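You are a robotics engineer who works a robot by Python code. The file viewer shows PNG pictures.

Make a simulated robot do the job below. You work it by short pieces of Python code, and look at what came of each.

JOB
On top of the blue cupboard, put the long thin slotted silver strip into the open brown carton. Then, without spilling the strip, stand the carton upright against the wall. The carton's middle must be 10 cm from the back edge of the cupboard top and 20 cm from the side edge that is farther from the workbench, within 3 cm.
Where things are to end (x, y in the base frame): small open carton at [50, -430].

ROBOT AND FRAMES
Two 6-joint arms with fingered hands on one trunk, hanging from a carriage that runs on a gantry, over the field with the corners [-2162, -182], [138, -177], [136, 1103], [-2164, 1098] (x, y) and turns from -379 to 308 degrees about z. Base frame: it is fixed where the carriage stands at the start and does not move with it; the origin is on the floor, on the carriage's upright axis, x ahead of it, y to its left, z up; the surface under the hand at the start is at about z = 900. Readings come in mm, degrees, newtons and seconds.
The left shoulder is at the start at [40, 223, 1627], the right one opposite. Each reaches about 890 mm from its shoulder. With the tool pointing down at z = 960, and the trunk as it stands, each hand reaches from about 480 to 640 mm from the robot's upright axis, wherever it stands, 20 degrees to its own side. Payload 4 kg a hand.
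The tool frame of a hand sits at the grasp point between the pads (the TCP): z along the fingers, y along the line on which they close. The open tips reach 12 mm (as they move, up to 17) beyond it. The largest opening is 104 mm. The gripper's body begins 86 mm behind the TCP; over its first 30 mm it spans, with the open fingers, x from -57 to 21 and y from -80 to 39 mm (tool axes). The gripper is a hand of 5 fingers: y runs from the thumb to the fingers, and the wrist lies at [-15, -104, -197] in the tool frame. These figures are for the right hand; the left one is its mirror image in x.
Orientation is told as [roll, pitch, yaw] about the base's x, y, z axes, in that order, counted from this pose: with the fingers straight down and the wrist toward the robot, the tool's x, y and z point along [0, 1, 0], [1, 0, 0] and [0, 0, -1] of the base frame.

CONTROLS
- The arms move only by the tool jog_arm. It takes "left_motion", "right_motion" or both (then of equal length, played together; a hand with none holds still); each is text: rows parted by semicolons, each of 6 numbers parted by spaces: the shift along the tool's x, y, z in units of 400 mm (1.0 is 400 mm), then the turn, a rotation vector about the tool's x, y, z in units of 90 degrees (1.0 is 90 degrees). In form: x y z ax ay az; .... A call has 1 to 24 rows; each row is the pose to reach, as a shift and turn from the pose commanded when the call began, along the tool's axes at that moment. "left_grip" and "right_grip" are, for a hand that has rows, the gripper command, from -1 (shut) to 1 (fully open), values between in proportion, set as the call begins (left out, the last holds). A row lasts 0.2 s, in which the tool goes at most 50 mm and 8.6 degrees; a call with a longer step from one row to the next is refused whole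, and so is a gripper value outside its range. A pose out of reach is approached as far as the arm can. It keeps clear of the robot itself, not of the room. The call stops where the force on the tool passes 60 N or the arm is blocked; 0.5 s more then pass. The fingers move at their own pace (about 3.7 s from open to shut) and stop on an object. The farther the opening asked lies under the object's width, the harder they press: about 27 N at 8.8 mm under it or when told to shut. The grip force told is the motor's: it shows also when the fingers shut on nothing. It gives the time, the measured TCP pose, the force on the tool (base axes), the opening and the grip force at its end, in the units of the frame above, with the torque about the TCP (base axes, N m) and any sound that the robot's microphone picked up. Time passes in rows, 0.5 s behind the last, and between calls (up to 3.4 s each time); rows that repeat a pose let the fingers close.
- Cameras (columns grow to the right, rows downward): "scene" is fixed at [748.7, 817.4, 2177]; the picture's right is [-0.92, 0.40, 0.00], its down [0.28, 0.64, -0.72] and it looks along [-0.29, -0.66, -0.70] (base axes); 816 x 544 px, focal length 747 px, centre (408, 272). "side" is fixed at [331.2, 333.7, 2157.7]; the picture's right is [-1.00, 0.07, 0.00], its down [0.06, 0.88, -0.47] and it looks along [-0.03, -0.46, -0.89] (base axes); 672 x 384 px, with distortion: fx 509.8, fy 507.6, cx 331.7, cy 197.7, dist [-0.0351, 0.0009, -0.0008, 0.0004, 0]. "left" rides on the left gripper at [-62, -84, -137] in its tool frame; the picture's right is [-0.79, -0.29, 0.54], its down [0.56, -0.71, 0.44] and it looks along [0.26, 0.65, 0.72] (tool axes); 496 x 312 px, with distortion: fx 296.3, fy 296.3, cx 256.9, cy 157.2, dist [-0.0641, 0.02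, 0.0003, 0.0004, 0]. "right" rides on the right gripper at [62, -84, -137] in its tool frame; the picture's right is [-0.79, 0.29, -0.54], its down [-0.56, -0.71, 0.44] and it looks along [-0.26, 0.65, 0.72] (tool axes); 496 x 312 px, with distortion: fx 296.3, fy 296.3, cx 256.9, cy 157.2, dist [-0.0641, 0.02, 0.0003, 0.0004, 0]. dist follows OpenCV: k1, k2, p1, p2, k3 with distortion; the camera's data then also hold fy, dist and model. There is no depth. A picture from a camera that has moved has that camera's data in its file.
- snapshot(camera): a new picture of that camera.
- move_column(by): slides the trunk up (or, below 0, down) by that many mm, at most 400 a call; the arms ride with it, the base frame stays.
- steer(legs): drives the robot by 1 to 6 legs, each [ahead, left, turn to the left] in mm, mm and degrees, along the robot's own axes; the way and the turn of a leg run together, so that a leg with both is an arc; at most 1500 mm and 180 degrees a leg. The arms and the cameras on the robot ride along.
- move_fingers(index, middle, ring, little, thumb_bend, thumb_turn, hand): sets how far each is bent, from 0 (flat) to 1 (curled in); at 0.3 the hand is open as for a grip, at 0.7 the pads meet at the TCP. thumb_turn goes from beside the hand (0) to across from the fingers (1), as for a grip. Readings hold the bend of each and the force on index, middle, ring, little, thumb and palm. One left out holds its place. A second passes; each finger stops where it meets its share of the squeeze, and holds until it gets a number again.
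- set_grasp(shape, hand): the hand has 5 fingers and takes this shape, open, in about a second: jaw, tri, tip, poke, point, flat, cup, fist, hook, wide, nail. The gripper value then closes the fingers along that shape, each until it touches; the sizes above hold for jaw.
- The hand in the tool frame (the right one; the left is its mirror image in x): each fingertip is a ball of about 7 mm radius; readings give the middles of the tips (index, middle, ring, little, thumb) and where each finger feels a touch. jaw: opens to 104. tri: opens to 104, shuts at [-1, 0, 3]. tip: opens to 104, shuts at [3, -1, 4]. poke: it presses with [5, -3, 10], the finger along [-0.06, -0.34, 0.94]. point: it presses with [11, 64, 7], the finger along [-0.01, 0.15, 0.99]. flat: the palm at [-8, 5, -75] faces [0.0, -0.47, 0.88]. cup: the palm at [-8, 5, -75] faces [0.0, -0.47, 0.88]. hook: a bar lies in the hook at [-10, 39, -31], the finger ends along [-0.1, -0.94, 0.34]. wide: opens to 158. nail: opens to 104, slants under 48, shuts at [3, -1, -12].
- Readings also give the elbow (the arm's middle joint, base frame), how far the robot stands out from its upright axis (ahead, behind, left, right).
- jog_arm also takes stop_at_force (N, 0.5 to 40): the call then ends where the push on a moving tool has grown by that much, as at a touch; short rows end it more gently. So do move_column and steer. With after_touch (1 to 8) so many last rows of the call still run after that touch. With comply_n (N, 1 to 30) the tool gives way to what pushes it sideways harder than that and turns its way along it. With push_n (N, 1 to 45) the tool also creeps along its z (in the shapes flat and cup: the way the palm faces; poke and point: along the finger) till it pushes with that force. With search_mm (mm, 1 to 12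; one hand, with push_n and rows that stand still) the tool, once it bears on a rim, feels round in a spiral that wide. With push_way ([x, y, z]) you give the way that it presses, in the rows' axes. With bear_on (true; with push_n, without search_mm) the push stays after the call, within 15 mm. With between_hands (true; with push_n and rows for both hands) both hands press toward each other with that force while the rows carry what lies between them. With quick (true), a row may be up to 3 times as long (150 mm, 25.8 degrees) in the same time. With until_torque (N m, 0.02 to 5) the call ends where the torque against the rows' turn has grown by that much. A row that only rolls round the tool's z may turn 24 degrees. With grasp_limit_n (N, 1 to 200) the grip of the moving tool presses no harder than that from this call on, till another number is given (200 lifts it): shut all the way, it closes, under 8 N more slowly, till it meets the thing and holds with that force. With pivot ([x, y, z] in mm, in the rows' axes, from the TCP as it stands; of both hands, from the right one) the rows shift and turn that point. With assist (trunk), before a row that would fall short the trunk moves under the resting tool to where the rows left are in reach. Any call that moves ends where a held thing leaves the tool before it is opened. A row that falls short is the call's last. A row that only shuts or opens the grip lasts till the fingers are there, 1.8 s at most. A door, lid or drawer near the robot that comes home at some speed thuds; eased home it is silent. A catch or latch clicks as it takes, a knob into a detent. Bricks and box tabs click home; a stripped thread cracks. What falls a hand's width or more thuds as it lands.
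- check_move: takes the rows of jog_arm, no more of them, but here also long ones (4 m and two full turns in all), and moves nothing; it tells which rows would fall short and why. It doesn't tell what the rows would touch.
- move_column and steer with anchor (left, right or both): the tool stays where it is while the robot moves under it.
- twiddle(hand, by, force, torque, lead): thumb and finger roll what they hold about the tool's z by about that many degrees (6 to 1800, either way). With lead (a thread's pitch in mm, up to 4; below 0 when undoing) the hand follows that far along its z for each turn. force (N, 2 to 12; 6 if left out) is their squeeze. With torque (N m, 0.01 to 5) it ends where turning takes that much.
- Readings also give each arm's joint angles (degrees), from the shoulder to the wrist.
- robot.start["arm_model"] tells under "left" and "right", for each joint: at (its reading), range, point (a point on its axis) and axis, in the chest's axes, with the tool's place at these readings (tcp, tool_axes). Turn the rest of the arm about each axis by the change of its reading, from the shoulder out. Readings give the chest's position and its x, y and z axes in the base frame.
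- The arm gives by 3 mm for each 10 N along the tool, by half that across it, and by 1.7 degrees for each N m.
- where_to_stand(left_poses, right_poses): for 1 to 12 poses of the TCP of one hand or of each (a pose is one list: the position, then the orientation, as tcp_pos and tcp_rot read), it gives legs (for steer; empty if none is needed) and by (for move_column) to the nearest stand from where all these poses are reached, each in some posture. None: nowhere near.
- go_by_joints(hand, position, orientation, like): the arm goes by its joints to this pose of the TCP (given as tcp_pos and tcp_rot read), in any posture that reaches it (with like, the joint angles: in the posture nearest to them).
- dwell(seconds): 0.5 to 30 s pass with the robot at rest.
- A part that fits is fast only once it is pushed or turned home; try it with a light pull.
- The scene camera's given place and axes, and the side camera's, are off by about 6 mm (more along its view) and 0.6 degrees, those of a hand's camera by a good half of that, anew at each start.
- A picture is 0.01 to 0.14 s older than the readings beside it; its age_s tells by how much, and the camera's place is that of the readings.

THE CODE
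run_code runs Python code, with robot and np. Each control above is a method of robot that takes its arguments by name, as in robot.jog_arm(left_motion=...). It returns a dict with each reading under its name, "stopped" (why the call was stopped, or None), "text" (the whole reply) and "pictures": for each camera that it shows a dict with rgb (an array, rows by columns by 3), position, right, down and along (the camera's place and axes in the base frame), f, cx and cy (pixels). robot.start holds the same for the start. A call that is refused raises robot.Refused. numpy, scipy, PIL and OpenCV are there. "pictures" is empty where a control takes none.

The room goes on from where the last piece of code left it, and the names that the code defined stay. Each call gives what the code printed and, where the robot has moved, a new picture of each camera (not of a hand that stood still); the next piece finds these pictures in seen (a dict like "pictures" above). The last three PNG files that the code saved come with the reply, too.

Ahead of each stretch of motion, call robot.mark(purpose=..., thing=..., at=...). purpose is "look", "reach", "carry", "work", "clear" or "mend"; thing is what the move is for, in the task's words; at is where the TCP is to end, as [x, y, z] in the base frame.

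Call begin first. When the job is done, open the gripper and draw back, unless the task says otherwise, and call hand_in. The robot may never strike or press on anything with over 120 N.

Request:
begin()

```text
The code runs in /workdir/runs/start0.
time: 0.0
left_tcp_pos: [592.5, 423.8, 1262.3]
left_tcp_rot: [0.0, 0.0, 0.0]
left_force: [0.2, 0.0, -0.1]
left_moment: [-0.02, 0.03, 0.0]
left_opening: 103.2
left_finger_force: 0.1
left_shape: jaw
left_bend: [0.3, 0.3, 0.3, 0.3, 0.3, 0.98]
left_finger forces: [0.1, 0.0, 0.0, 0.1, 0.1, 0.0]
left_fingertips: [[-10.7, 57.0, 3.7], [9.8, 58.6, 3.8], [31.6, 58.9, -0.1], [55.1, 55.0, -18.2], [-0.1, -58.8, 0.9]]
left_joint angles: [24.2, 24.6, 0.0, 90.7, 24.5, -77.9, 0.3]
left_elbow: [196.8, 367.0, 1352.5]
right_tcp_pos: [336.9, -358.7, 1201.4]
right_tcp_rot: [0.0, 0.1, -0.1]
right_force: [-0.3, 0.5, -0.5]
right_moment: [-0.01, 0.01, -0.01]
right_opening: 103.8
right_finger_force: 0.1
right_shape: jaw
right_bend: [0.3, 0.3, 0.3, 0.3, 0.3, 0.98]
right_finger forces: [0.1, 0.1, 0.0, 0.0, 0.0, 0.0]
right_fingertips: [[11.3, 58.3, 2.8], [-10.0, 58.9, 4.0], [-30.4, 58.7, 0.5], [-54.5, 55.3, -18.0], [0.1, -58.9, 1.6]]
right_joint angles: [-32.7, 39.6, 0.0, 133.8, 14.7, -60.5, 30.4]
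right_elbow: [-78.1, -443.0, 1386.8]
trunk travel left (down, up): [-800.0, 0.0]
robot x, y, heading: [1.6, 0.4, 0.3]
stands out: [668.0, 151.0, 487.0, 521.0]
chest position: [0.6, -0.4, 1626.9]
chest axes: [[1.0, 0.0, 0.0], [0.0, 1.0, 0.0], [0.0, 0.0, 1.0]]
at 0 s; pictures: scene, right, left, side
```

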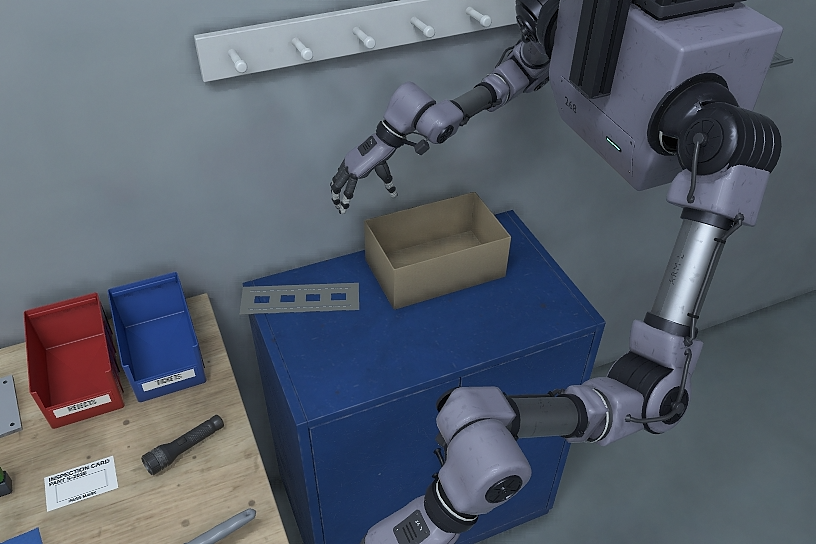

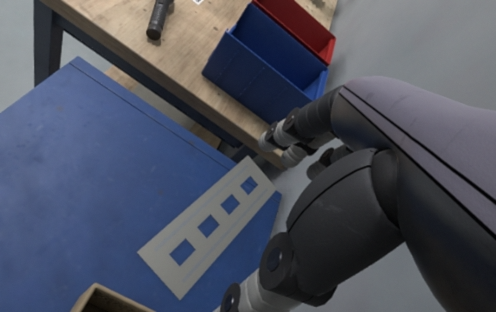

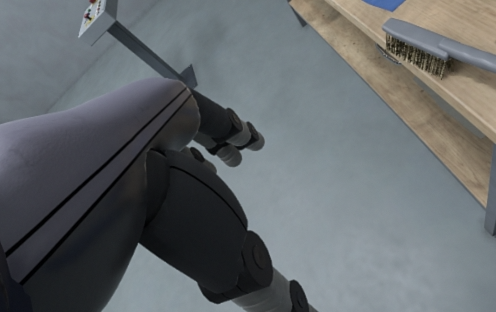

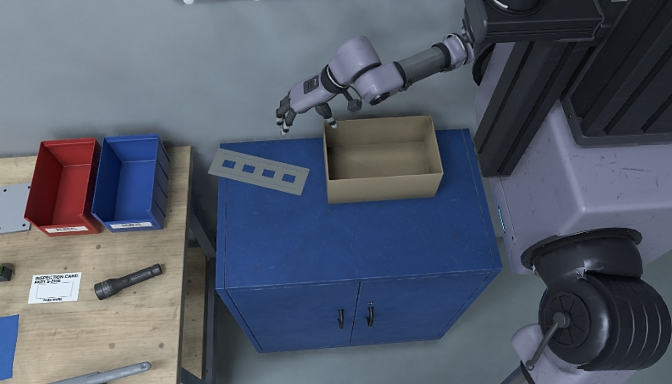

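```python
import json
from PIL import Image
s=robot.start
print(s.keys())
for k,v in s['pictures'].items():
    print(k,{a:b for a,b in v.items() if a!='rgb'}, v['rgb'].shape)
print(json.dumps(s['arm_model'],default=lambda o:np.array(o).tolist()))
def crop(p,box,k,name):
    im=Image.fromarray(p['rgb']).crop(box)
    im=im.resize((im.width*k,im.height*k),Image.BICUBIC); im.save(name)
P=s['pictures']
crop(P['scene'],(220,170,620,440),3,'a.png')
crop(P['side'],(190,90,520,320),4,'b.png')
crop(P['right'],(0,0,496,312),3,'c.png')
```

```text
dict_keys(['stopped', 'text', 'time', 'left_tcp_pos', 'left_tcp_rot', 'left_force', 'left_moment', 'left_opening', 'left_finger_force', 'left_shape', 'left_bend', 'left_finger forces', 'left_fingertips', 'left_joint angles', 'left_elbow', 'right_tcp_pos', 'right_tcp_rot', 'right_force', 'right_moment', 'right_opening', 'right_finger_force', 'right_shape', 'right_bend', 'right_finger forces', 'right_fingertips', 'right_joint angles', 'right_elbow', 'trunk travel left (down, up)', 'robot x, y, heading', 'stands out', 'chest position', 'chest axes', 'pictures', 'arm_model'])
scene {'position': array([ 748.7,  817.4, 2177. ]), 'right': array([-0.9162,  0.4006,  0.    ]), 'down': array([ 0.2793,  0.6388, -0.7169]), 'along': array([-0.2872, -0.6569, -0.6972]), 'f': 747.3, 'cx': 408.0, 'cy': 272.0, 'age_s': 0.019} (544, 816, 3)
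right {'position': array([ 253.8, -297.2, 1339.1]), 'right': array([ 0.2888, -0.7888,  0.5426]), 'down': array([-0.7053, -0.5585, -0.4366]), 'along': array([ 0.6475, -0.2566, -0.7177]), 'f': 296.3, 'cx': 256.9, 'cy': 157.2, 'fy': 296.3, 'dist': array([-0.0641,  0.02  ,  0.0003,  0.0004,  0.    ]), 'model': 'radial', 'age_s': 0.045} (312, 496, 3)
left {'position': array([ 509. ,  362.3, 1398.5]), 'right': array([-0.2889, -0.7876, -0.5443]), 'down': array([-0.7059,  0.5594, -0.4346]), 'along': array([ 0.6468,  0.2586, -0.7175]), 'f': 296.3, 'cx': 256.9, 'cy': 157.2, 'fy': 296.3, 'dist': array([-0.0641,  0.02  ,  0.0003,  0.0004,  0.    ]), 'model': 'radial', 'age_s': 0.042} (312, 496, 3)
side {'position': array([ 331.2,  333.7, 2157.7]), 'right': array([-0.9975,  0.0701,  0.    ]), 'down': array([ 0.062 ,  0.8829, -0.4654]), 'along': array([-0.0326, -0.4643, -0.8851]), 'f': 509.8, 'cx': 331.7, 'cy': 197.7, 'fy': 507.6, 'dist': array([-0.0351,  0.0009, -0.0008,  0.0004,  0.    ]), 'model': 'radial', 'age_s': 0.032} (384, 672, 3)
{"left": {"at": [24.22, 24.58, 0.0, 90.73, 24.52, -77.88, 0.31], "range": [[-66.0, 170.0], [-23.0, 147.0], [0.0, 0.0], [2.0, 144.0], [-164.0, 164.0], [-115.0, 115.0], [-172.0, 172.0]], "point": [[40.0, 152.4, 0.0], [40.0, 223.0, 0.0], [78.5, 265.9, -85.6], [196.0, 366.1, -273.0], [297.3, 378.2, -256.3], [488.1, 439.7, -167.7], [521.2, 439.7, -211.7]], "axis": [[0.0, -1.0, 0.0], [0.912, 0.0, 0.4103], [0.0, 0.0, 0.0], [0.1707, -0.9094, -0.3794], [-0.9072, 0.0053, -0.4207], [-0.0043, -1.0, -0.0032], [-0.6018, 0.0, 0.7986]], "slides": [false, false, false, false, false, false, false], "tcp": [592.5, 424.7, -365.0], "tool_axes": [[0.0, 1.0, -0.0001], [1.0, 0.0, 0.0], [0.0, -0.0001, -1.0]]}, "right": {"at": [-32.72, 39.57, 0.0, 133.81, 14.69, -60.53, 30.44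], "range": [[-66.0, 170.0], [-23.0, 147.0], [0.0, 0.0], [2.0, 144.0], [-164.0, 164.0], [-115.0, 115.0], [-172.0, 172.0]], "point": [[40.0, -152.3, 0.0], [40.0, -223.0, 0.0], [-3.0, -288.8, -66.9], [-77.9, -442.2, -239.5], [19.1, -412.5, -259.2], [232.5, -373.9, -227.8], [265.6, -373.9, -271.7]], "axis": [[0.0, -1.0, 0.0], [-0.8413, 0.0, 0.5406], [0.0, 0.0, 0.0], [0.3444, -0.7708, 0.5359], [0.8956, 0.441, 0.0588], [0.4046, -0.8622, 0.3049], [0.6019, 0.0, -0.7986]], "slides": [false, false, false, false, false, false, false], "tcp": [337.0, -358.9, -425.0], "tool_axes": [[0.0, 1.0, 0.0], [1.0, 0.0, 0.0001], [0.0001, 0.0, -1.0]]}}
at 0 s; pictures: a.png, b.png, c.png
```

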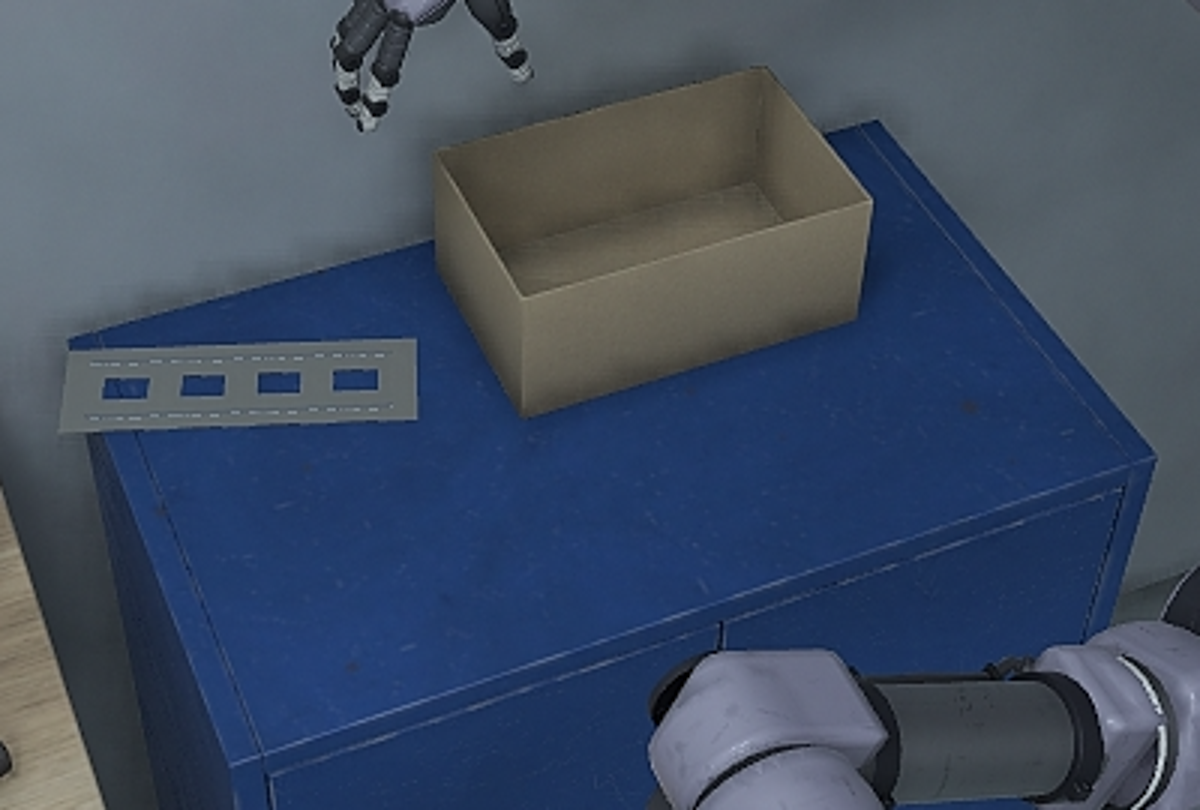

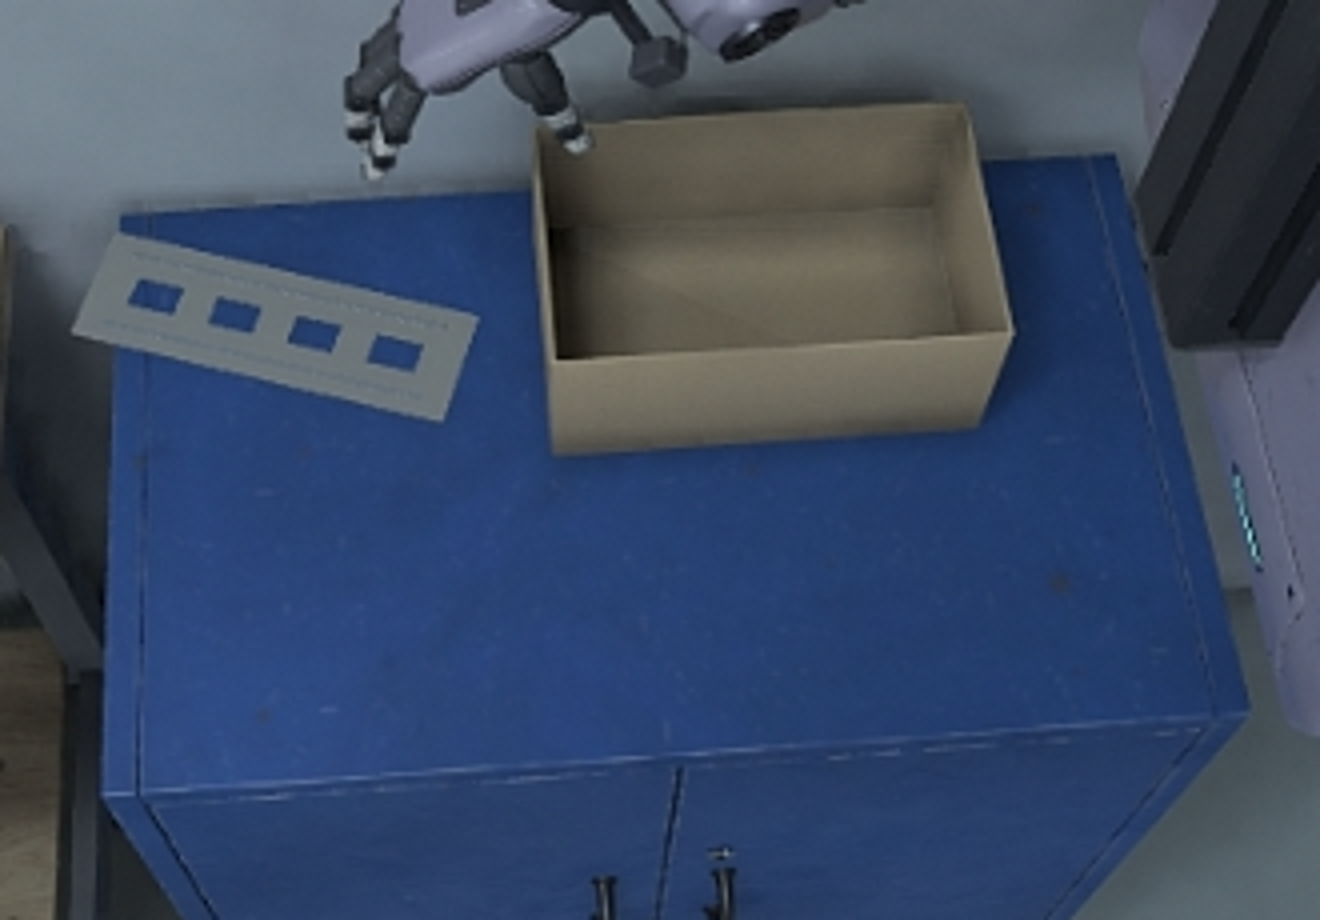

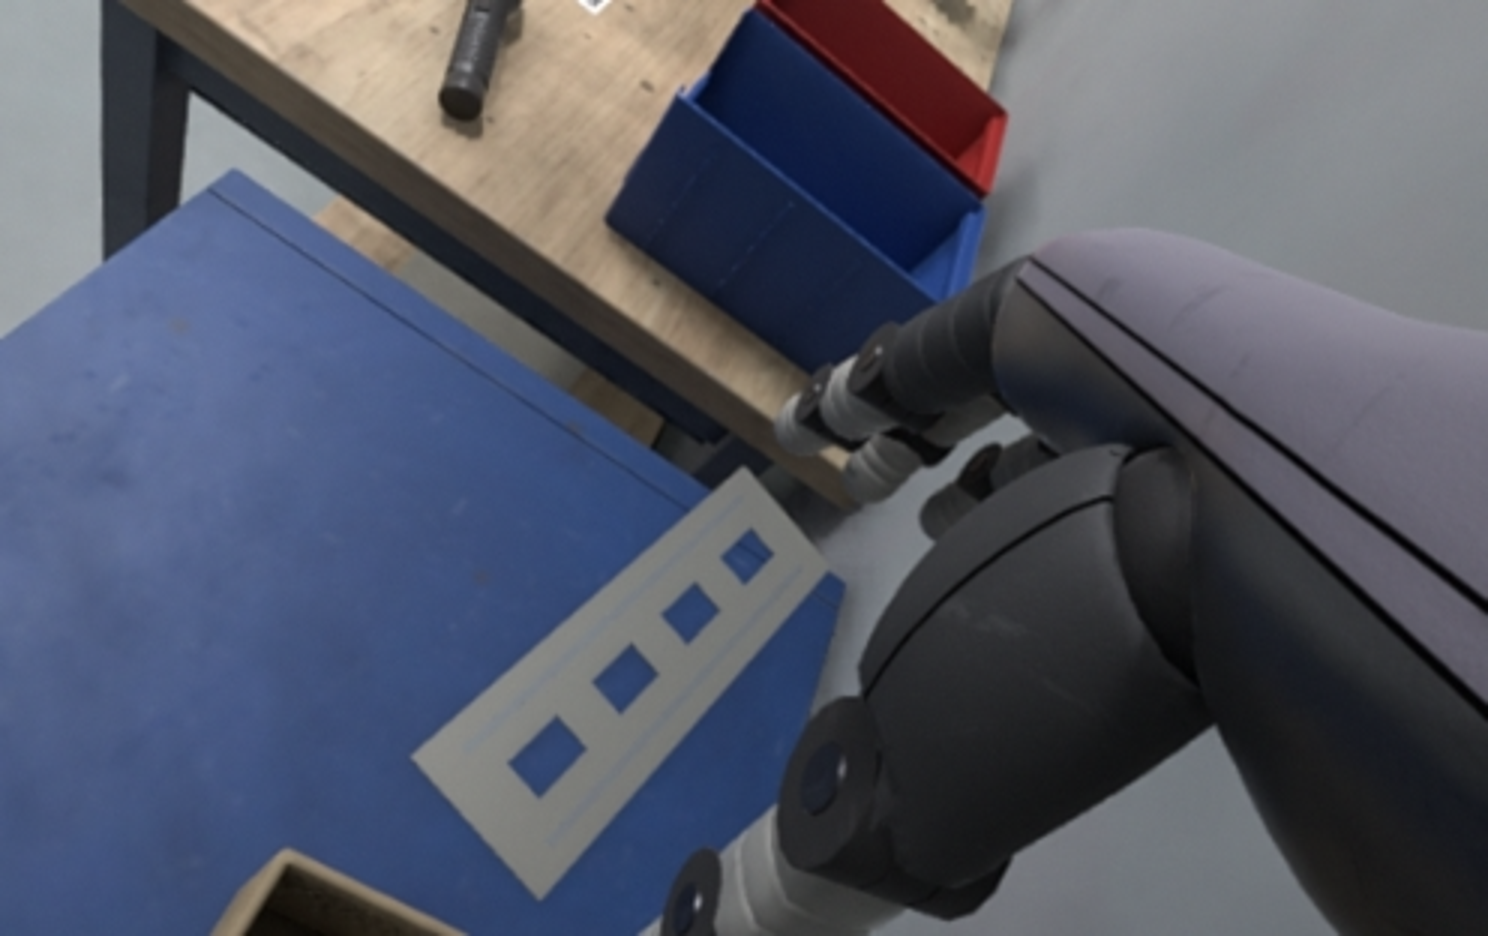

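```python
import cv2
np.set_printoptions(precision=1,suppress=True,linewidth=150)
def KD(p):
    K=np.array([[p['f'],0,p['cx']],[0,p.get('fy',p['f']),p['cy']],[0,0,1.]])
    return K,np.array(p.get('dist',np.zeros(5)),float)
def RC(p): return np.array([p['right'],p['down'],p['along']],float).T
def ray(p,uv):
    K,D=KD(p)
    n=cv2.undistortPoints(np.array([[uv]],float),K,D)[0,0]
    d=RC(p)@np.array([n[0],n[1],1]); return np.array(p['position'],float),d/np.linalg.norm(d)
def onz(p,uv,z):
    o,d=ray(p,uv); return o+d*(z-o[2])/d[2]
def tri(*obs):
    A=np.zeros((3,3));b=np.zeros(3);rs=[]
    for p,uv in obs:
        o,d=ray(p,uv);M=np.eye(3)-np.outer(d,d);A+=M;b+=M@o;rs.append((o,M))
    x=np.linalg.solve(A,b)
    return x,np.array([np.linalg.norm(M@(x-o)) for o,M in rs])
def proj(p,X):
    K,D=KD(p);X=np.atleast_2d(np.array(X,float))
    c=(X-p['position'])@RC(p)
    return cv2.projectPoints(c,np.zeros(3),np.zeros(3),K,D)[0][:,0]
A=lambda x,y:(P['scene'],(220+(x+.5)/3-.5,170+(y+.5)/3-.5))
B=lambda x,y:(P['side'],(190+(x+.5)/4-.5,90+(y+.5)/4-.5))
C=lambda x,y:(P['right'],((x+.5)/3-.5,(y+.5)/3-.5))
pts={
'cup back bench':[A(68,340),B(121,215),C(846,582)],
'cup front bench':[A(231,765),B(104,796),C(235,168)],
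'cup back far':[A(878,120),B(1115,154)],
'cup front far':[A(1156,458),B(1249,710)],
'strip bench back':[A(68,351),B(117,233)],
'strip bench front':[A(59,433),B(72,333),C(745,465)],
'strip in back':[A(417,339),B(479,317),C(541,899)],
'strip in front':[A(417,419),B(443,422),C(412,757)],
'cart top bench front':[A(525,298),B(555,362),C(285,851)],
'cart top bench back':[A(436,151),B(535,126)],
'cart top far back':[A(766,67),B(964,102)],
'cart top far front':[A(872,201),B(1012,332)],
'cart bot bench front':[A(526,418),B(555,457)],
'cart bot far front':[A(857,318),B(978,428)],
}
for k,v in pts.items():
    x,r=tri(*v); print(k,x,r,[onz(*o,900) for o in v])
```

```text
cup back bench [ 605.  -531.2  893.6] [9.6 3.9 7. ] [array([ 604.4, -511.1,  900. ]), array([ 602.3, -531.2,  900. ]), array([ 607.4, -533.9,  900. ])]
cup front bench [605.3 -83.2 890. ] [5.4 5.5 4.6] [array([607. , -69.7, 900. ]), array([599.3, -83.8, 900. ]), array([603.2, -87.3, 900. ])]
cup back far [-177.4 -580.4  822.8] [9. 9.] [array([-129.6, -493.4,  900. ]), array([-142.4, -534.3,  900. ])]
cup front far [-180.6 -115.8  812.8] [4.9 4.9] [array([-124.8,  -53.3,  900. ]), array([-143.9,  -89.6,  900. ])]
strip bench back [ 607.1 -528.   876. ] [3.9 3.9] [array([ 607.6, -498.9,  900. ]), array([ 604.7, -515.4,  900. ])]
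strip bench front [ 637.5 -431.   895.2] [8.7 3.8 7.2] [array([ 636.6, -414.4,  900. ]), array([ 634.2, -431.5,  900. ]), array([ 641.5, -434.4,  900. ])]
strip in back [ 343.8 -431.6  878.3] [9.9 5.1 7.6] [array([ 346.6, -399.7,  900. ]), array([ 342.3, -424.3,  900. ]), array([ 346.5, -428.3,  900. ])]
strip in front [ 374.5 -344.3  880.7] [7.9 6.1 5.9] [array([ 378. , -317.5,  900. ]), array([ 371.6, -340.3,  900. ]), array([ 375.2, -343.3,  900. ])]
cart top bench front [ 295.3 -311.9 1011.6] [9.  6.8 6. ] [array([ 248.5, -408.6,  900. ]), array([ 290.3, -383.2,  900. ]), array([ 317.5, -317.7,  900. ])]
cart top bench back [ 289.6 -511.8  996.9] [7.8 7.8] [array([ 247.8, -611.7,  900. ]), array([ 291.6, -590.4,  900. ])]
cart top far back [ -20.5 -528.   974.1] [9.2 9.2] [array([ -73. , -601.4,  900. ]), array([ -36.5, -590.2,  900. ])]
cart top far front [ -22.7 -340.4  968.6] [7.2 7.2] [array([ -71.2, -399.8,  900. ]), array([ -37.9, -385.1,  900. ])]
cart bot bench front [ 290.4 -321.7  863. ] [5.7 5.7] [array([ 300. , -284.5,  900. ]), array([ 295.4, -307.3,  900. ])]
cart bot far front [ -21.1 -336.1  838.9] [6. 6.] [array([  10.3, -278.9,  900. ]), array([  -0.8, -309.3,  900. ])]
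at 0 s; pictures: none, as the robot has not moved
```

```python
def avg(cam,n=6):
    ps=[robot.snapshot(camera=cam)['pictures'][cam] for i in range(n)]
    p=dict(ps[-1]); p['rgb']=np.clip(np.mean([q['rgb'].astype(float) for q in ps],0)+.5,0,255).astype(np.uint8); return p
P0={c:avg(c) for c in ['scene','side','right']}
crop(P0['scene'],(230,160,410,325),7,'a.png')
crop(P0['side'],(180,90,360,210),8,'b.png')
crop(P0['right'],(120,120,320,312),6,'c.png')
```

```text
at 0 s; pictures: a.png, b.png, c.png
```

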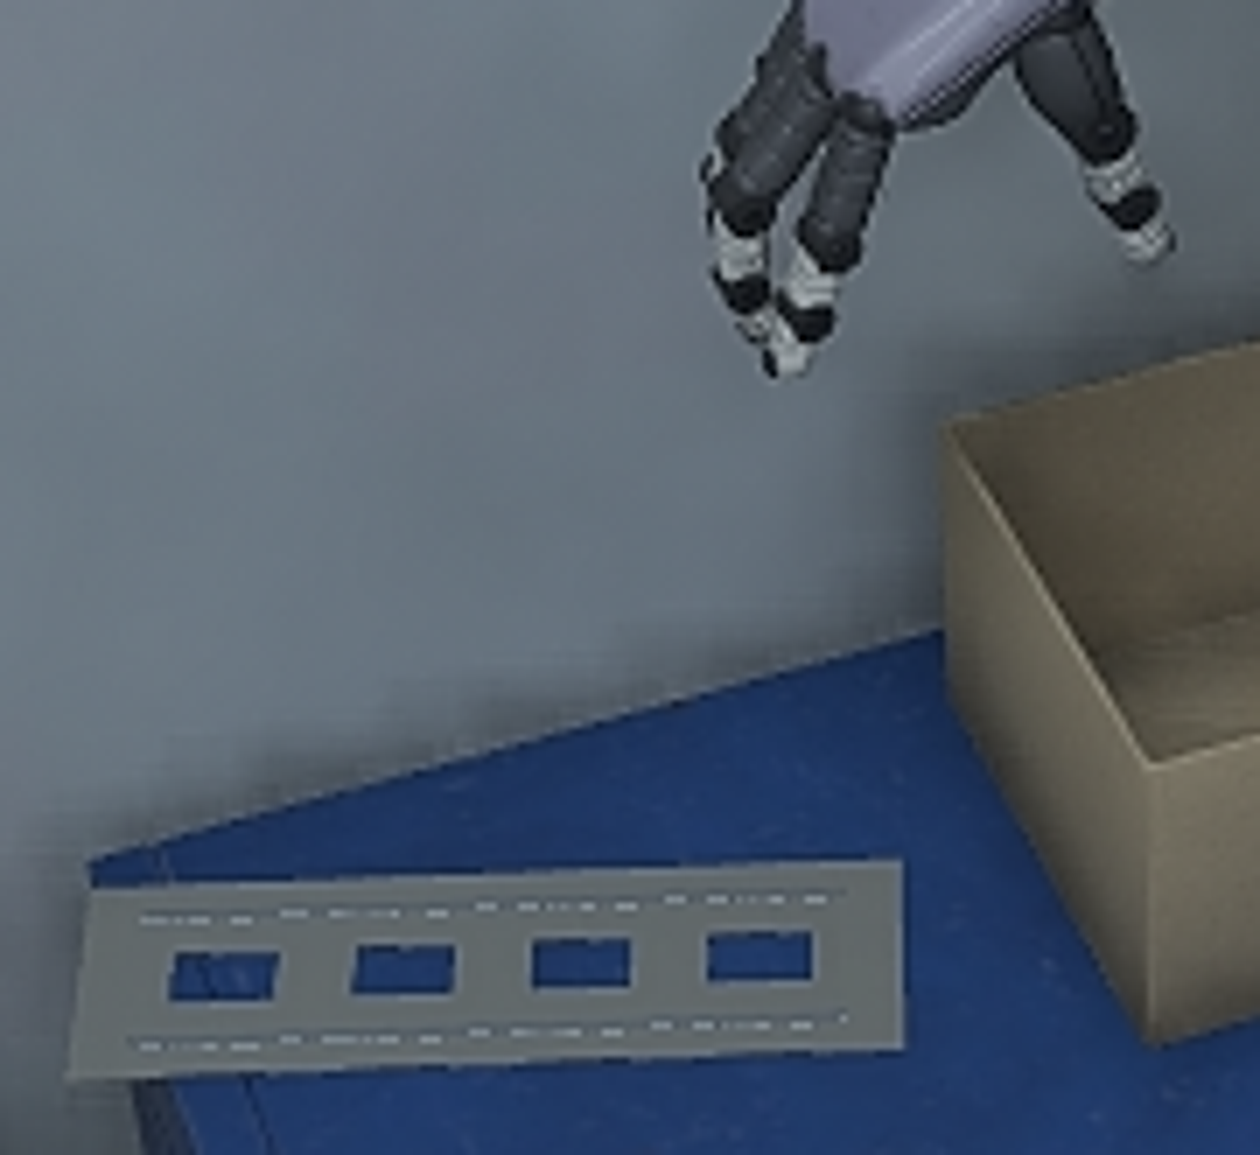

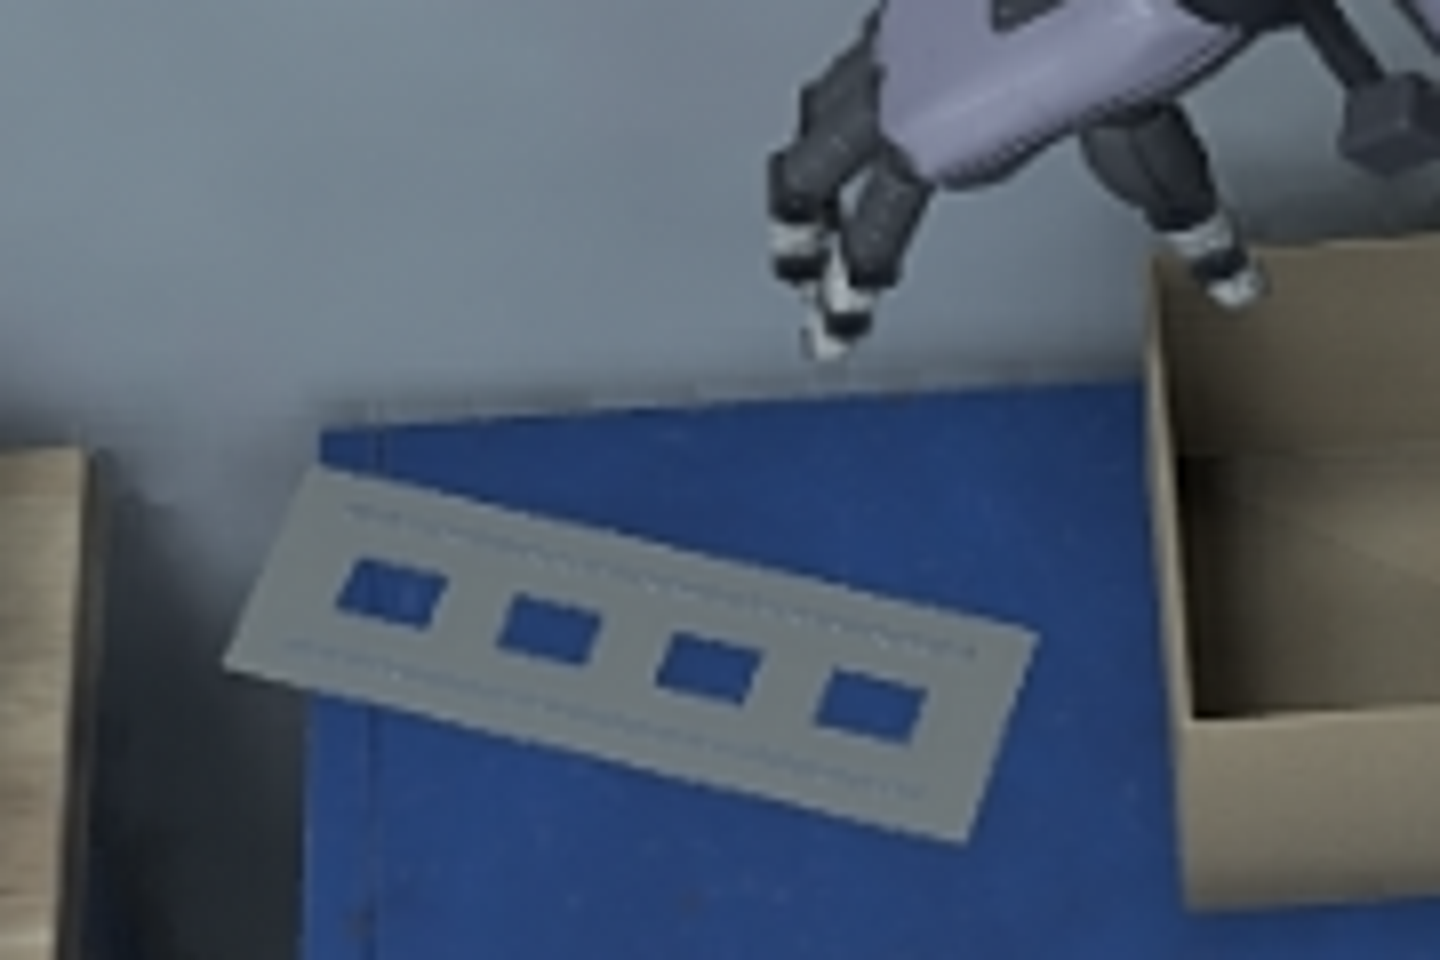

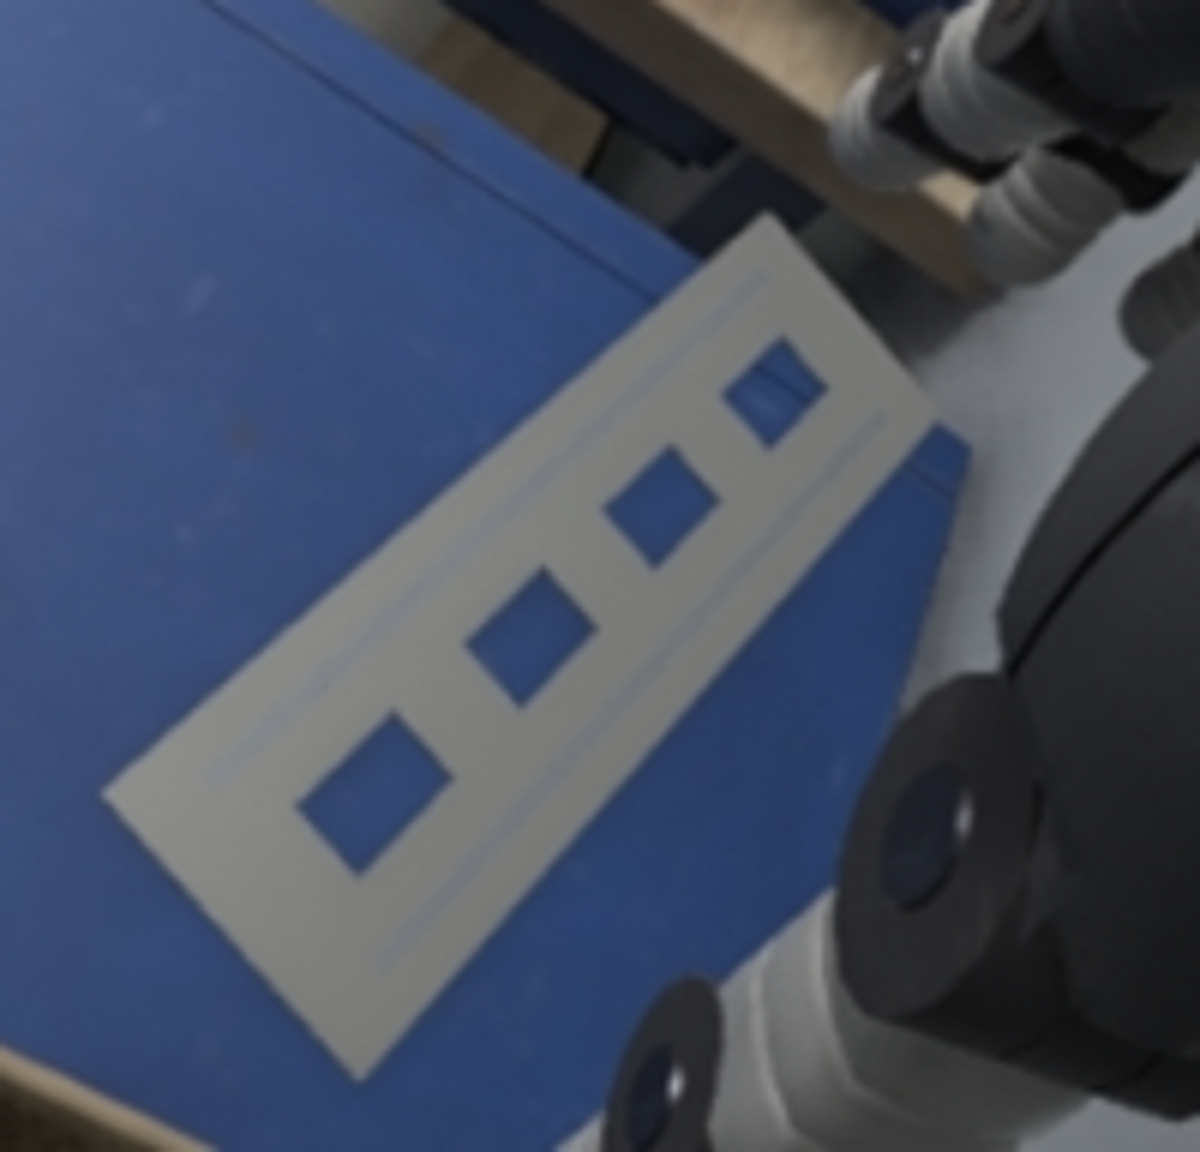

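```python
from scipy.spatial.transform import Rotation as Ro
from scipy.optimize import least_squares
R0=np.array([[0,1,0],[1,0,0],[0,0,-1.]]).T
def Rt(rpy): return Ro.from_euler('xyz',rpy,degrees=True).as_matrix()@R0
def rpy_of(R): return Ro.from_matrix(R@R0.T).as_euler('xyz',degrees=True)
def tips(r,h='right'): return np.array(r[h+'_tcp_pos'])+np.array(r[h+'_fingertips'])@Rt(r[h+'_tcp_rot']).T
def px(x0,y0,k): return lambda x,y:(x0+(x+.5)/k-.5,y0+(y+.5)/k-.5)
a1,b1,c1=px(220,170,3),px(190,90,4),px(0,0,3)
a2,b2,c2=px(230,160,7),px(180,90,8),px(120,120,6)
T0=tips(s)
obs=[]
def add(key,**k):
    for c,uv in k.items(): obs.append((key,c,uv))
add(('cup',1,-1),scene=a2(88,862),side=b2(320,431),right=c2(974,446))
add(('cup',1,1),scene=a1(231,765),side=b1(104,796),right=c1(235,168))
add(('cup',-1,-1),scene=a1(878,120),side=b1(1115,154))
add(('cup',-1,1),scene=a1(1156,458),side=b1(1249,710))
add(('st',1,-1),scene=a2(89,888),side=b2(314,463))
add(('st',1,1),scene=a2(66,1083),side=b2(221,666),right=c2(769,209))
add(('st',-1,-1),scene=a2(902,858),side=b2(1041,633),right=c2(361,1082))
add(('st',-1,1),scene=a2(905,1047),side=b2(967,845),right=c2(101,794))
add(('ca',1,1,1),scene=a2(1153,767),side=b2(1190,723),right=c1(285,851))
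add(('ca',1,-1,1),scene=a2(942,424),side=b2(1148,252))
add(('ca',-1,-1,1),scene=a1(766,67),side=b1(964,102))
add(('ca',-1,1,1),scene=a1(873,201),side=b1(1014,333))
add(('ca',1,1,0),scene=a2(1155,1047),side=b2(1188,913))
add(('ca',-1,1,0),scene=a1(857,318),side=b1(978,428))
add(('ca',1,-1,0),scene=a2(948,700))
add(('tip',0),scene=a2(787,358),side=b2(828,340),right=c2(880,140))
add(('tip',4),scene=a2(1151,243),side=b2(1240,287))
add(('tip',1),right=c2(1018,238))
# windows (k=0 nearest the carton), corners (sx,sy)
W={0:{(-1,1):(295,805),(1,1):(393,710),(1,-1):(455,778),(-1,-1):(358,878)},
   1:{(-1,1):(464,644),(1,1):(543,566),(1,-1):(598,629),(-1,-1):(520,709)},
   2:{(-1,1):(603,509),(1,1):(671,444),(1,-1):(721,501),(-1,-1):(655,571)},
   3:{(-1,1):(721,395),(1,1):(783,336),(1,-1):(829,388),(-1,-1):(769,450)}}
for k in W:
    for sg,uv in W[k].items(): add(('win',k)+sg,right=c2(*uv))
def rot2(a): a=np.radians(a); return np.array([[np.cos(a),-np.sin(a)],[np.sin(a),np.cos(a)]])
def model(key,m):
    z=m[0]
    if key[0]=='cup': return np.r_[m[1:3]+rot2(m[5])@(m[3:5]*key[1:3]/2),z]
    if key[0]=='st': return np.r_[m[6:8]+rot2(m[10])@(m[8:10]*key[1:3]/2),z+1]
    if key[0]=='ca': return np.r_[m[11:13]+rot2(m[15])@(m[13:15]*key[1:3]/2),z+key[3]*m[16]]
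    if key[0]=='win': return np.r_[m[6:8]+rot2(m[10])@(np.array([(key[1]-1.5)*m[17],0])+m[18:20]*key[2:4]/2),z+1]
    if key[0]=='tip': return T0[key[1]]
    if key[0]=='pt': return np.array(key[1:])
def corr(p,e):
    q=dict(p);R=RC(p);q['position']=p['position']+R@e[:3];R=R@Ro.from_rotvec(np.radians(e[3:6])).as_matrix()
    q['right'],q['down'],q['along']=R.T;return q
cams=['scene','side','right']
m0=np.array([900,225,-305,750,450,0,490,-428,277,90,-19,140,-410,305,195,0,130,57,33,28.])
def res(x):
    m=x[:20];E=x[20:].reshape(3,6);Q={c:corr(P0[c],E[i]) for i,c in enumerate(cams)}
    r=[(proj(Q[c],model(k,m))[0]-uv)/(0.5 if k[0]!='tip' else (2.5 if c=='right' else .8)) for k,c,uv in obs]
    sg=np.array([[4,4,8,.4,.4,.4],[4,4,8,.4,.4,.4],[2.3,2.3,4,.23,.23,.23]])
    return np.r_[np.ravel(r),(E/sg).ravel(),(m[0]-900)/5]
f=least_squares(res,np.r_[m0,np.zeros(18)])
M=f.x[:20];E=f.x[20:].reshape(3,6)
np.set_printoptions(precision=2)
sd=np.sqrt(np.diag(np.linalg.inv(f.jac.T@f.jac)))
print('z',M[0],'cup',M[1:6],'\nstrip',M[6:11],'\ncarton',M[11:17],'\nwin',M[17:]);print(sd[:20]);print(E,f.cost)
for (k,c,uv),r in zip(obs,f.fun[:2*len(obs)].reshape(-1,2)):
    if abs(r).max()>1.8: print(k,c,r)
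Q={c:corr(P0[c],E[i]) for i,c in enumerate(cams)}
for k in [('cup',1,-1),('cup',1,1),('cup',-1,-1),('cup',-1,1),('st',1,-1),('st',1,1),('st',-1,-1),('st',-1,1),('ca',1,1,1),('ca',1,-1,1),('ca',-1,1,1),('ca',-1,-1,1)]: print(k,model(k,M))
print('bench back corner',tri((Q['scene'],(206,293)),(Q['side'],b2(84,448))))
print('bin top back',tri((Q['scene'],(177,272)),(Q['side'],(159,135))))
```

```text
z 900.681661873844 cup [ 229.98 -309.75  744.47  446.51    0.33] 
strip [ 489.64 -427.65  279.44   90.55  -18.97] 
carton [ 148.75 -403.43  296.47  186.39    0.37  128.81] 
win [60.57 34.3  23.19]
[2.22 1.29 1.49 3.12 1.98 0.16 1.19 1.6  1.33 0.82 0.19 1.25 1.51 1.4  1.23 0.22 1.15 0.35 0.5  0.44]
[[-2.29 -1.13  3.59  0.6  -0.1  -1.12]
 [-1.3  -0.48 -1.63  0.    0.01 -0.05]
 [-1.55  0.14 -1.99 -0.04 -0.14  0.08]] 19.918423233940178
('cup', 1, -1) [ 603.49 -530.85  900.68]
('cup', 1, 1) [600.92 -84.35 900.68]
('cup', -1, -1) [-140.96 -535.14  900.68]
('cup', -1, 1) [-143.54  -88.64  900.68]
('st', 1, -1) [ 607.05 -515.89  901.68]
('st', 1, 1) [ 636.49 -430.26  901.68]
('st', -1, -1) [ 342.79 -425.04  901.68]
('st', -1, 1) [ 372.23 -339.41  901.68]
('ca', 1, 1, 1) [ 296.37 -309.27 1029.49]
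('ca', 1, -1, 1) [ 297.58 -495.66 1029.49]
('ca', -1, 1, 1) [  -0.09 -311.2  1029.49]
('ca', -1, -1, 1) [   1.12 -497.58 1029.49]
bench back corner (array([ 692.47, -531.59,  897.73]), array([0.22, 0.22]))
bin top back (array([ 743.37, -485.79, 1024.96]), array([0.83, 0.83]))
at 0 s; pictures: none, as the robot has not moved
```

```python
crop(P0['scene'],(180,0,560,160),4,'a.png')
crop(P0['side'],(150,0,520,160),4,'b.png')
AM=s['arm_model']
def fk(q,h='right'):
    a=AM[h];R=np.eye(3);t=np.zeros(3);pts=[]
    for i in range(7):
        p=np.array(a['point'][i]);ax=np.array(a['axis'][i],float);pts.append(R@p+t)
        if np.linalg.norm(ax)<.5: continue
        Ri=Ro.from_rotvec(ax/np.linalg.norm(ax)*np.radians(q[i]-a['at'][i])).as_matrix()
        t=t+R@(p-Ri@p);R=R@Ri
    return R@np.array(a['tcp'])+t,R@np.array(a['tool_axes']).T,np.array(pts)
def ik(pos,R,stand,q0=None,h='right'):
    Rz=Ro.from_euler('z',stand[3],degrees=True).as_matrix();c=np.array(stand[:3],float)
    p=Rz.T@(np.array(pos)-c);Rl=Rz.T@R;idx=[0,1,3,4,5,6];rg=np.array(AM[h]['range'])[idx]
    q0=np.array(AM[h]['at'] if q0 is None else q0,float)
    def full(x): q=np.zeros(7);q[idx]=x;return q
    def r(x):
        a,b,_=fk(full(x),h);return np.r_[a-p,200*Ro.from_matrix(b@Rl.T).as_rotvec()]
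    f=least_squares(r,np.clip(q0[idx],rg[:,0]+.1,rg[:,1]-.1),bounds=(rg[:,0],rg[:,1]))
    q=full(f.x);return q,np.linalg.norm(f.fun),fk(q,h)[2]@Rz.T+c
np.set_printoptions(precision=0)
poses={'pick':([490,-428,897],[0,0,-19]),'lift':([490,-420,1070],[0,0,-15]),'over':([149,-403,1070],[0,0,0]),'in':([149,-403,900],[0,0,0]),
'endB':([297,-403,1005],[0,0,0]),'endB2':([200,-445,1005],[0,0,0]),'front':([149,-311,1005],[0,0,-90]),'front2':([52,-350,1005],[0,0,-90])}
for st in [(0,0,1480,0),(-100,0,1450,0),(-100,50,1400,-30),(0,100,1420,-45),(0,150,1400,-60)]:
    print(st)
    for k,(p,o) in poses.items():
        q,e,pt=ik(p,Rt(o),st);print('  ',k,q,round(e,1),'elbow',pt[3],'wrist',pt[5])
```

```text
(0, 0, 1480, 0)
   pick [  3.  17.   0.  79.   4. -47.  22.] 0.0 elbow [  87. -321. 1152.] wrist [ 386. -408. 1094.]
   lift [  2.  27.   0. 109.  14. -75.  24.] 0.0 elbow [  82. -380. 1175.] wrist [ 385. -407. 1267.]
   over [-66.  38.   0. 143. -18. -56.  47.] 67.0 elbow [-197. -433. 1341.] wrist [  89. -334. 1256.]
   in [-59.  32.   0. 107. -15. -12.  47.] 0.0 elbow [-193. -408. 1304.] wrist [  45. -418. 1097.]
   endB [-47.  51.   0. 124.   8. -39.  44.] 0.0 elbow [ -98. -489. 1309.] wrist [ 193. -418. 1202.]
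   endB2 [-66.  60.   0. 118. -27. -29.  83.] 37.3 elbow [-106. -520. 1382.] wrist [ 115. -425. 1180.]
   front [-43. -22.   0. 129. -53. -77.  83.] 0.0 elbow [-155.  -92. 1227.] wrist [ 134. -207. 1202.]
   front2 [-63. -10.   0. 133. -44. -70.  97.] 0.0 elbow [-248. -163. 1299.] wrist [  37. -246. 1202.]
(-100, 0, 1450, 0)
   pick [ 22.  14.   0.  60.   3. -47.  17.] 0.0 elbow [  92. -304. 1151.] wrist [ 386. -408. 1094.]
   lift [ 23.  19.   0.  90.  10. -77.  14.] 0.0 elbow [  94. -336. 1162.] wrist [ 385. -407. 1267.]
   over [-59.  61.   0. 142. -12. -58.  66.] 50.7 elbow [-189. -523. 1339.] wrist [  58. -350. 1248.]
   in [-46.  35.   0. 115.   8. -30.  28.] 0.0 elbow [-242. -421. 1234.] wrist [  45. -418. 1097.]
   endB [-21.  40.   0. 121.  24. -59.  23.] 0.0 elbow [-125. -445. 1194.] wrist [ 193. -418. 1202.]
   endB2 [-58.  74.   0. 119. -11. -31.  84.] 20.8 elbow [-123. -554. 1376.] wrist [ 105. -442. 1189.]
   front [-22. -19.   0. 124. -54. -92.  75.] 0.0 elbow [-155. -108. 1138.] wrist [ 134. -207. 1202.]
   front2 [-42. -11.   0. 135. -45. -88.  82.] 0.0 elbow [-262. -159. 1177.] wrist [  37. -246. 1202.]
(-100, 50, 1400, -30)
   pick [ 57. -11.   0.   9.  -9. -27.   3.] 24.0 elbow [ 117. -255. 1243.] wrist [ 359. -396. 1097.]
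   lift [ 56. -13.   0.  46.  -4. -65.  -6.] 0.0 elbow [ 117. -243. 1237.] wrist [ 385. -407. 1267.]
   over [  5.  19.   0. 131.  34. -98.  -9.] 0.0 elbow [-180. -290. 1079.] wrist [  45. -418. 1267.]
   in [ -4.  11.   0. 110.  27. -72. -27.] 0.0 elbow [-205. -222. 1061.] wrist [  45. -418. 1097.]
   endB [ 22.  -4.   0.  98.  14. -87. -26.] 0.0 elbow [ -30. -219. 1092.] wrist [ 193. -418. 1202.]
   endB2 [ 11.  14.   0. 112.  30. -87. -20.] 0.0 elbow [-137. -280. 1077.] wrist [  96. -460. 1202.]
   front [  4. -23.   0. 113. -45. -96.  44.] 58.3 elbow [ -66.  -72. 1086.] wrist [ 123. -288. 1210.]
   front2 [-11. -23.   0. 128. -48. -87.  40.] 13.7 elbow [-137.  -31. 1083.] wrist [  32. -264. 1204.]
(0, 100, 1420, -45)
   pick [ 55. -17.   0.  10.  -2. -27. -14.] 26.7 elbow [ 145. -218. 1257.] wrist [ 359. -390. 1099.]
   lift [ 53. -20.   0.  47.  -1. -66. -18.] 0.0 elbow [ 148. -199. 1248.] wrist [ 385. -407. 1267.]
   over [ 10.  17.   0. 124.  41. -98. -24.] 0.0 elbow [-139. -216. 1100.] wrist [  45. -418. 1267.]
   in [  2.  10.   0. 101.  35. -76. -43.] 0.0 elbow [-142. -159. 1083.] wrist [  45. -418. 1097.]
   endB [ 23.  -8.   0.  93.  17. -88. -40.] 0.0 elbow [  18. -166. 1118.] wrist [ 193. -418. 1202.]
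   endB2 [ 16.   9.   0. 103.  34. -90. -36.] 0.0 elbow [ -81. -212. 1102.] wrist [  96. -460. 1202.]
   front [ -3. -23.   0. 117. -37. -86.  31.] 51.2 elbow [ -23.   -2. 1102.] wrist [ 100. -271. 1205.]
   front2 [-13. -19.   0. 126. -40. -80.  31.] 0.0 elbow [ -80.   25. 1097.] wrist [  37. -246. 1202.]
(0, 150, 1400, -60)
   pick [ 57. -23.   0.  11.  19. -26. -40.] 91.3 elbow [  85. -174. 1254.] wrist [ 277. -371. 1095.]
   lift [ 74. -23.   0.   9.  24. -45. -37.] 57.0 elbow [ 100. -200. 1340.] wrist [ 309. -422. 1248.]
   over [  30.   -5.    0.  100.   27. -107.  -45.] 0.0 elbow [ -46. -151. 1118.] wrist [  45. -418. 1267.]
   in [ 22.  -4.   0.  80.  28. -82. -58.] 0.0 elbow [ -73. -121. 1094.] wrist [  45. -418. 1097.]
   endB [ 40. -19.   0.  66.  14. -83. -50.] 0.0 elbow [  38. -142. 1169.] wrist [ 193. -418. 1202.]
   endB2 [ 36.  -7.   0.  76.  25. -91. -52.] 0.0 elbow [ -24. -171. 1142.] wrist [  96. -460. 1202.]
   front [ 12. -23.   0. 105. -25. -88.  21.] 79.0 elbow [ -10.  -10. 1096.] wrist [  62. -297. 1202.]
   front2 [  4. -23.   0. 113. -35. -81.  18.] 14.0 elbow [ -30.   25. 1086.] wrist [  24. -261. 1203.]
at 0 s; pictures: a.png, b.png
```

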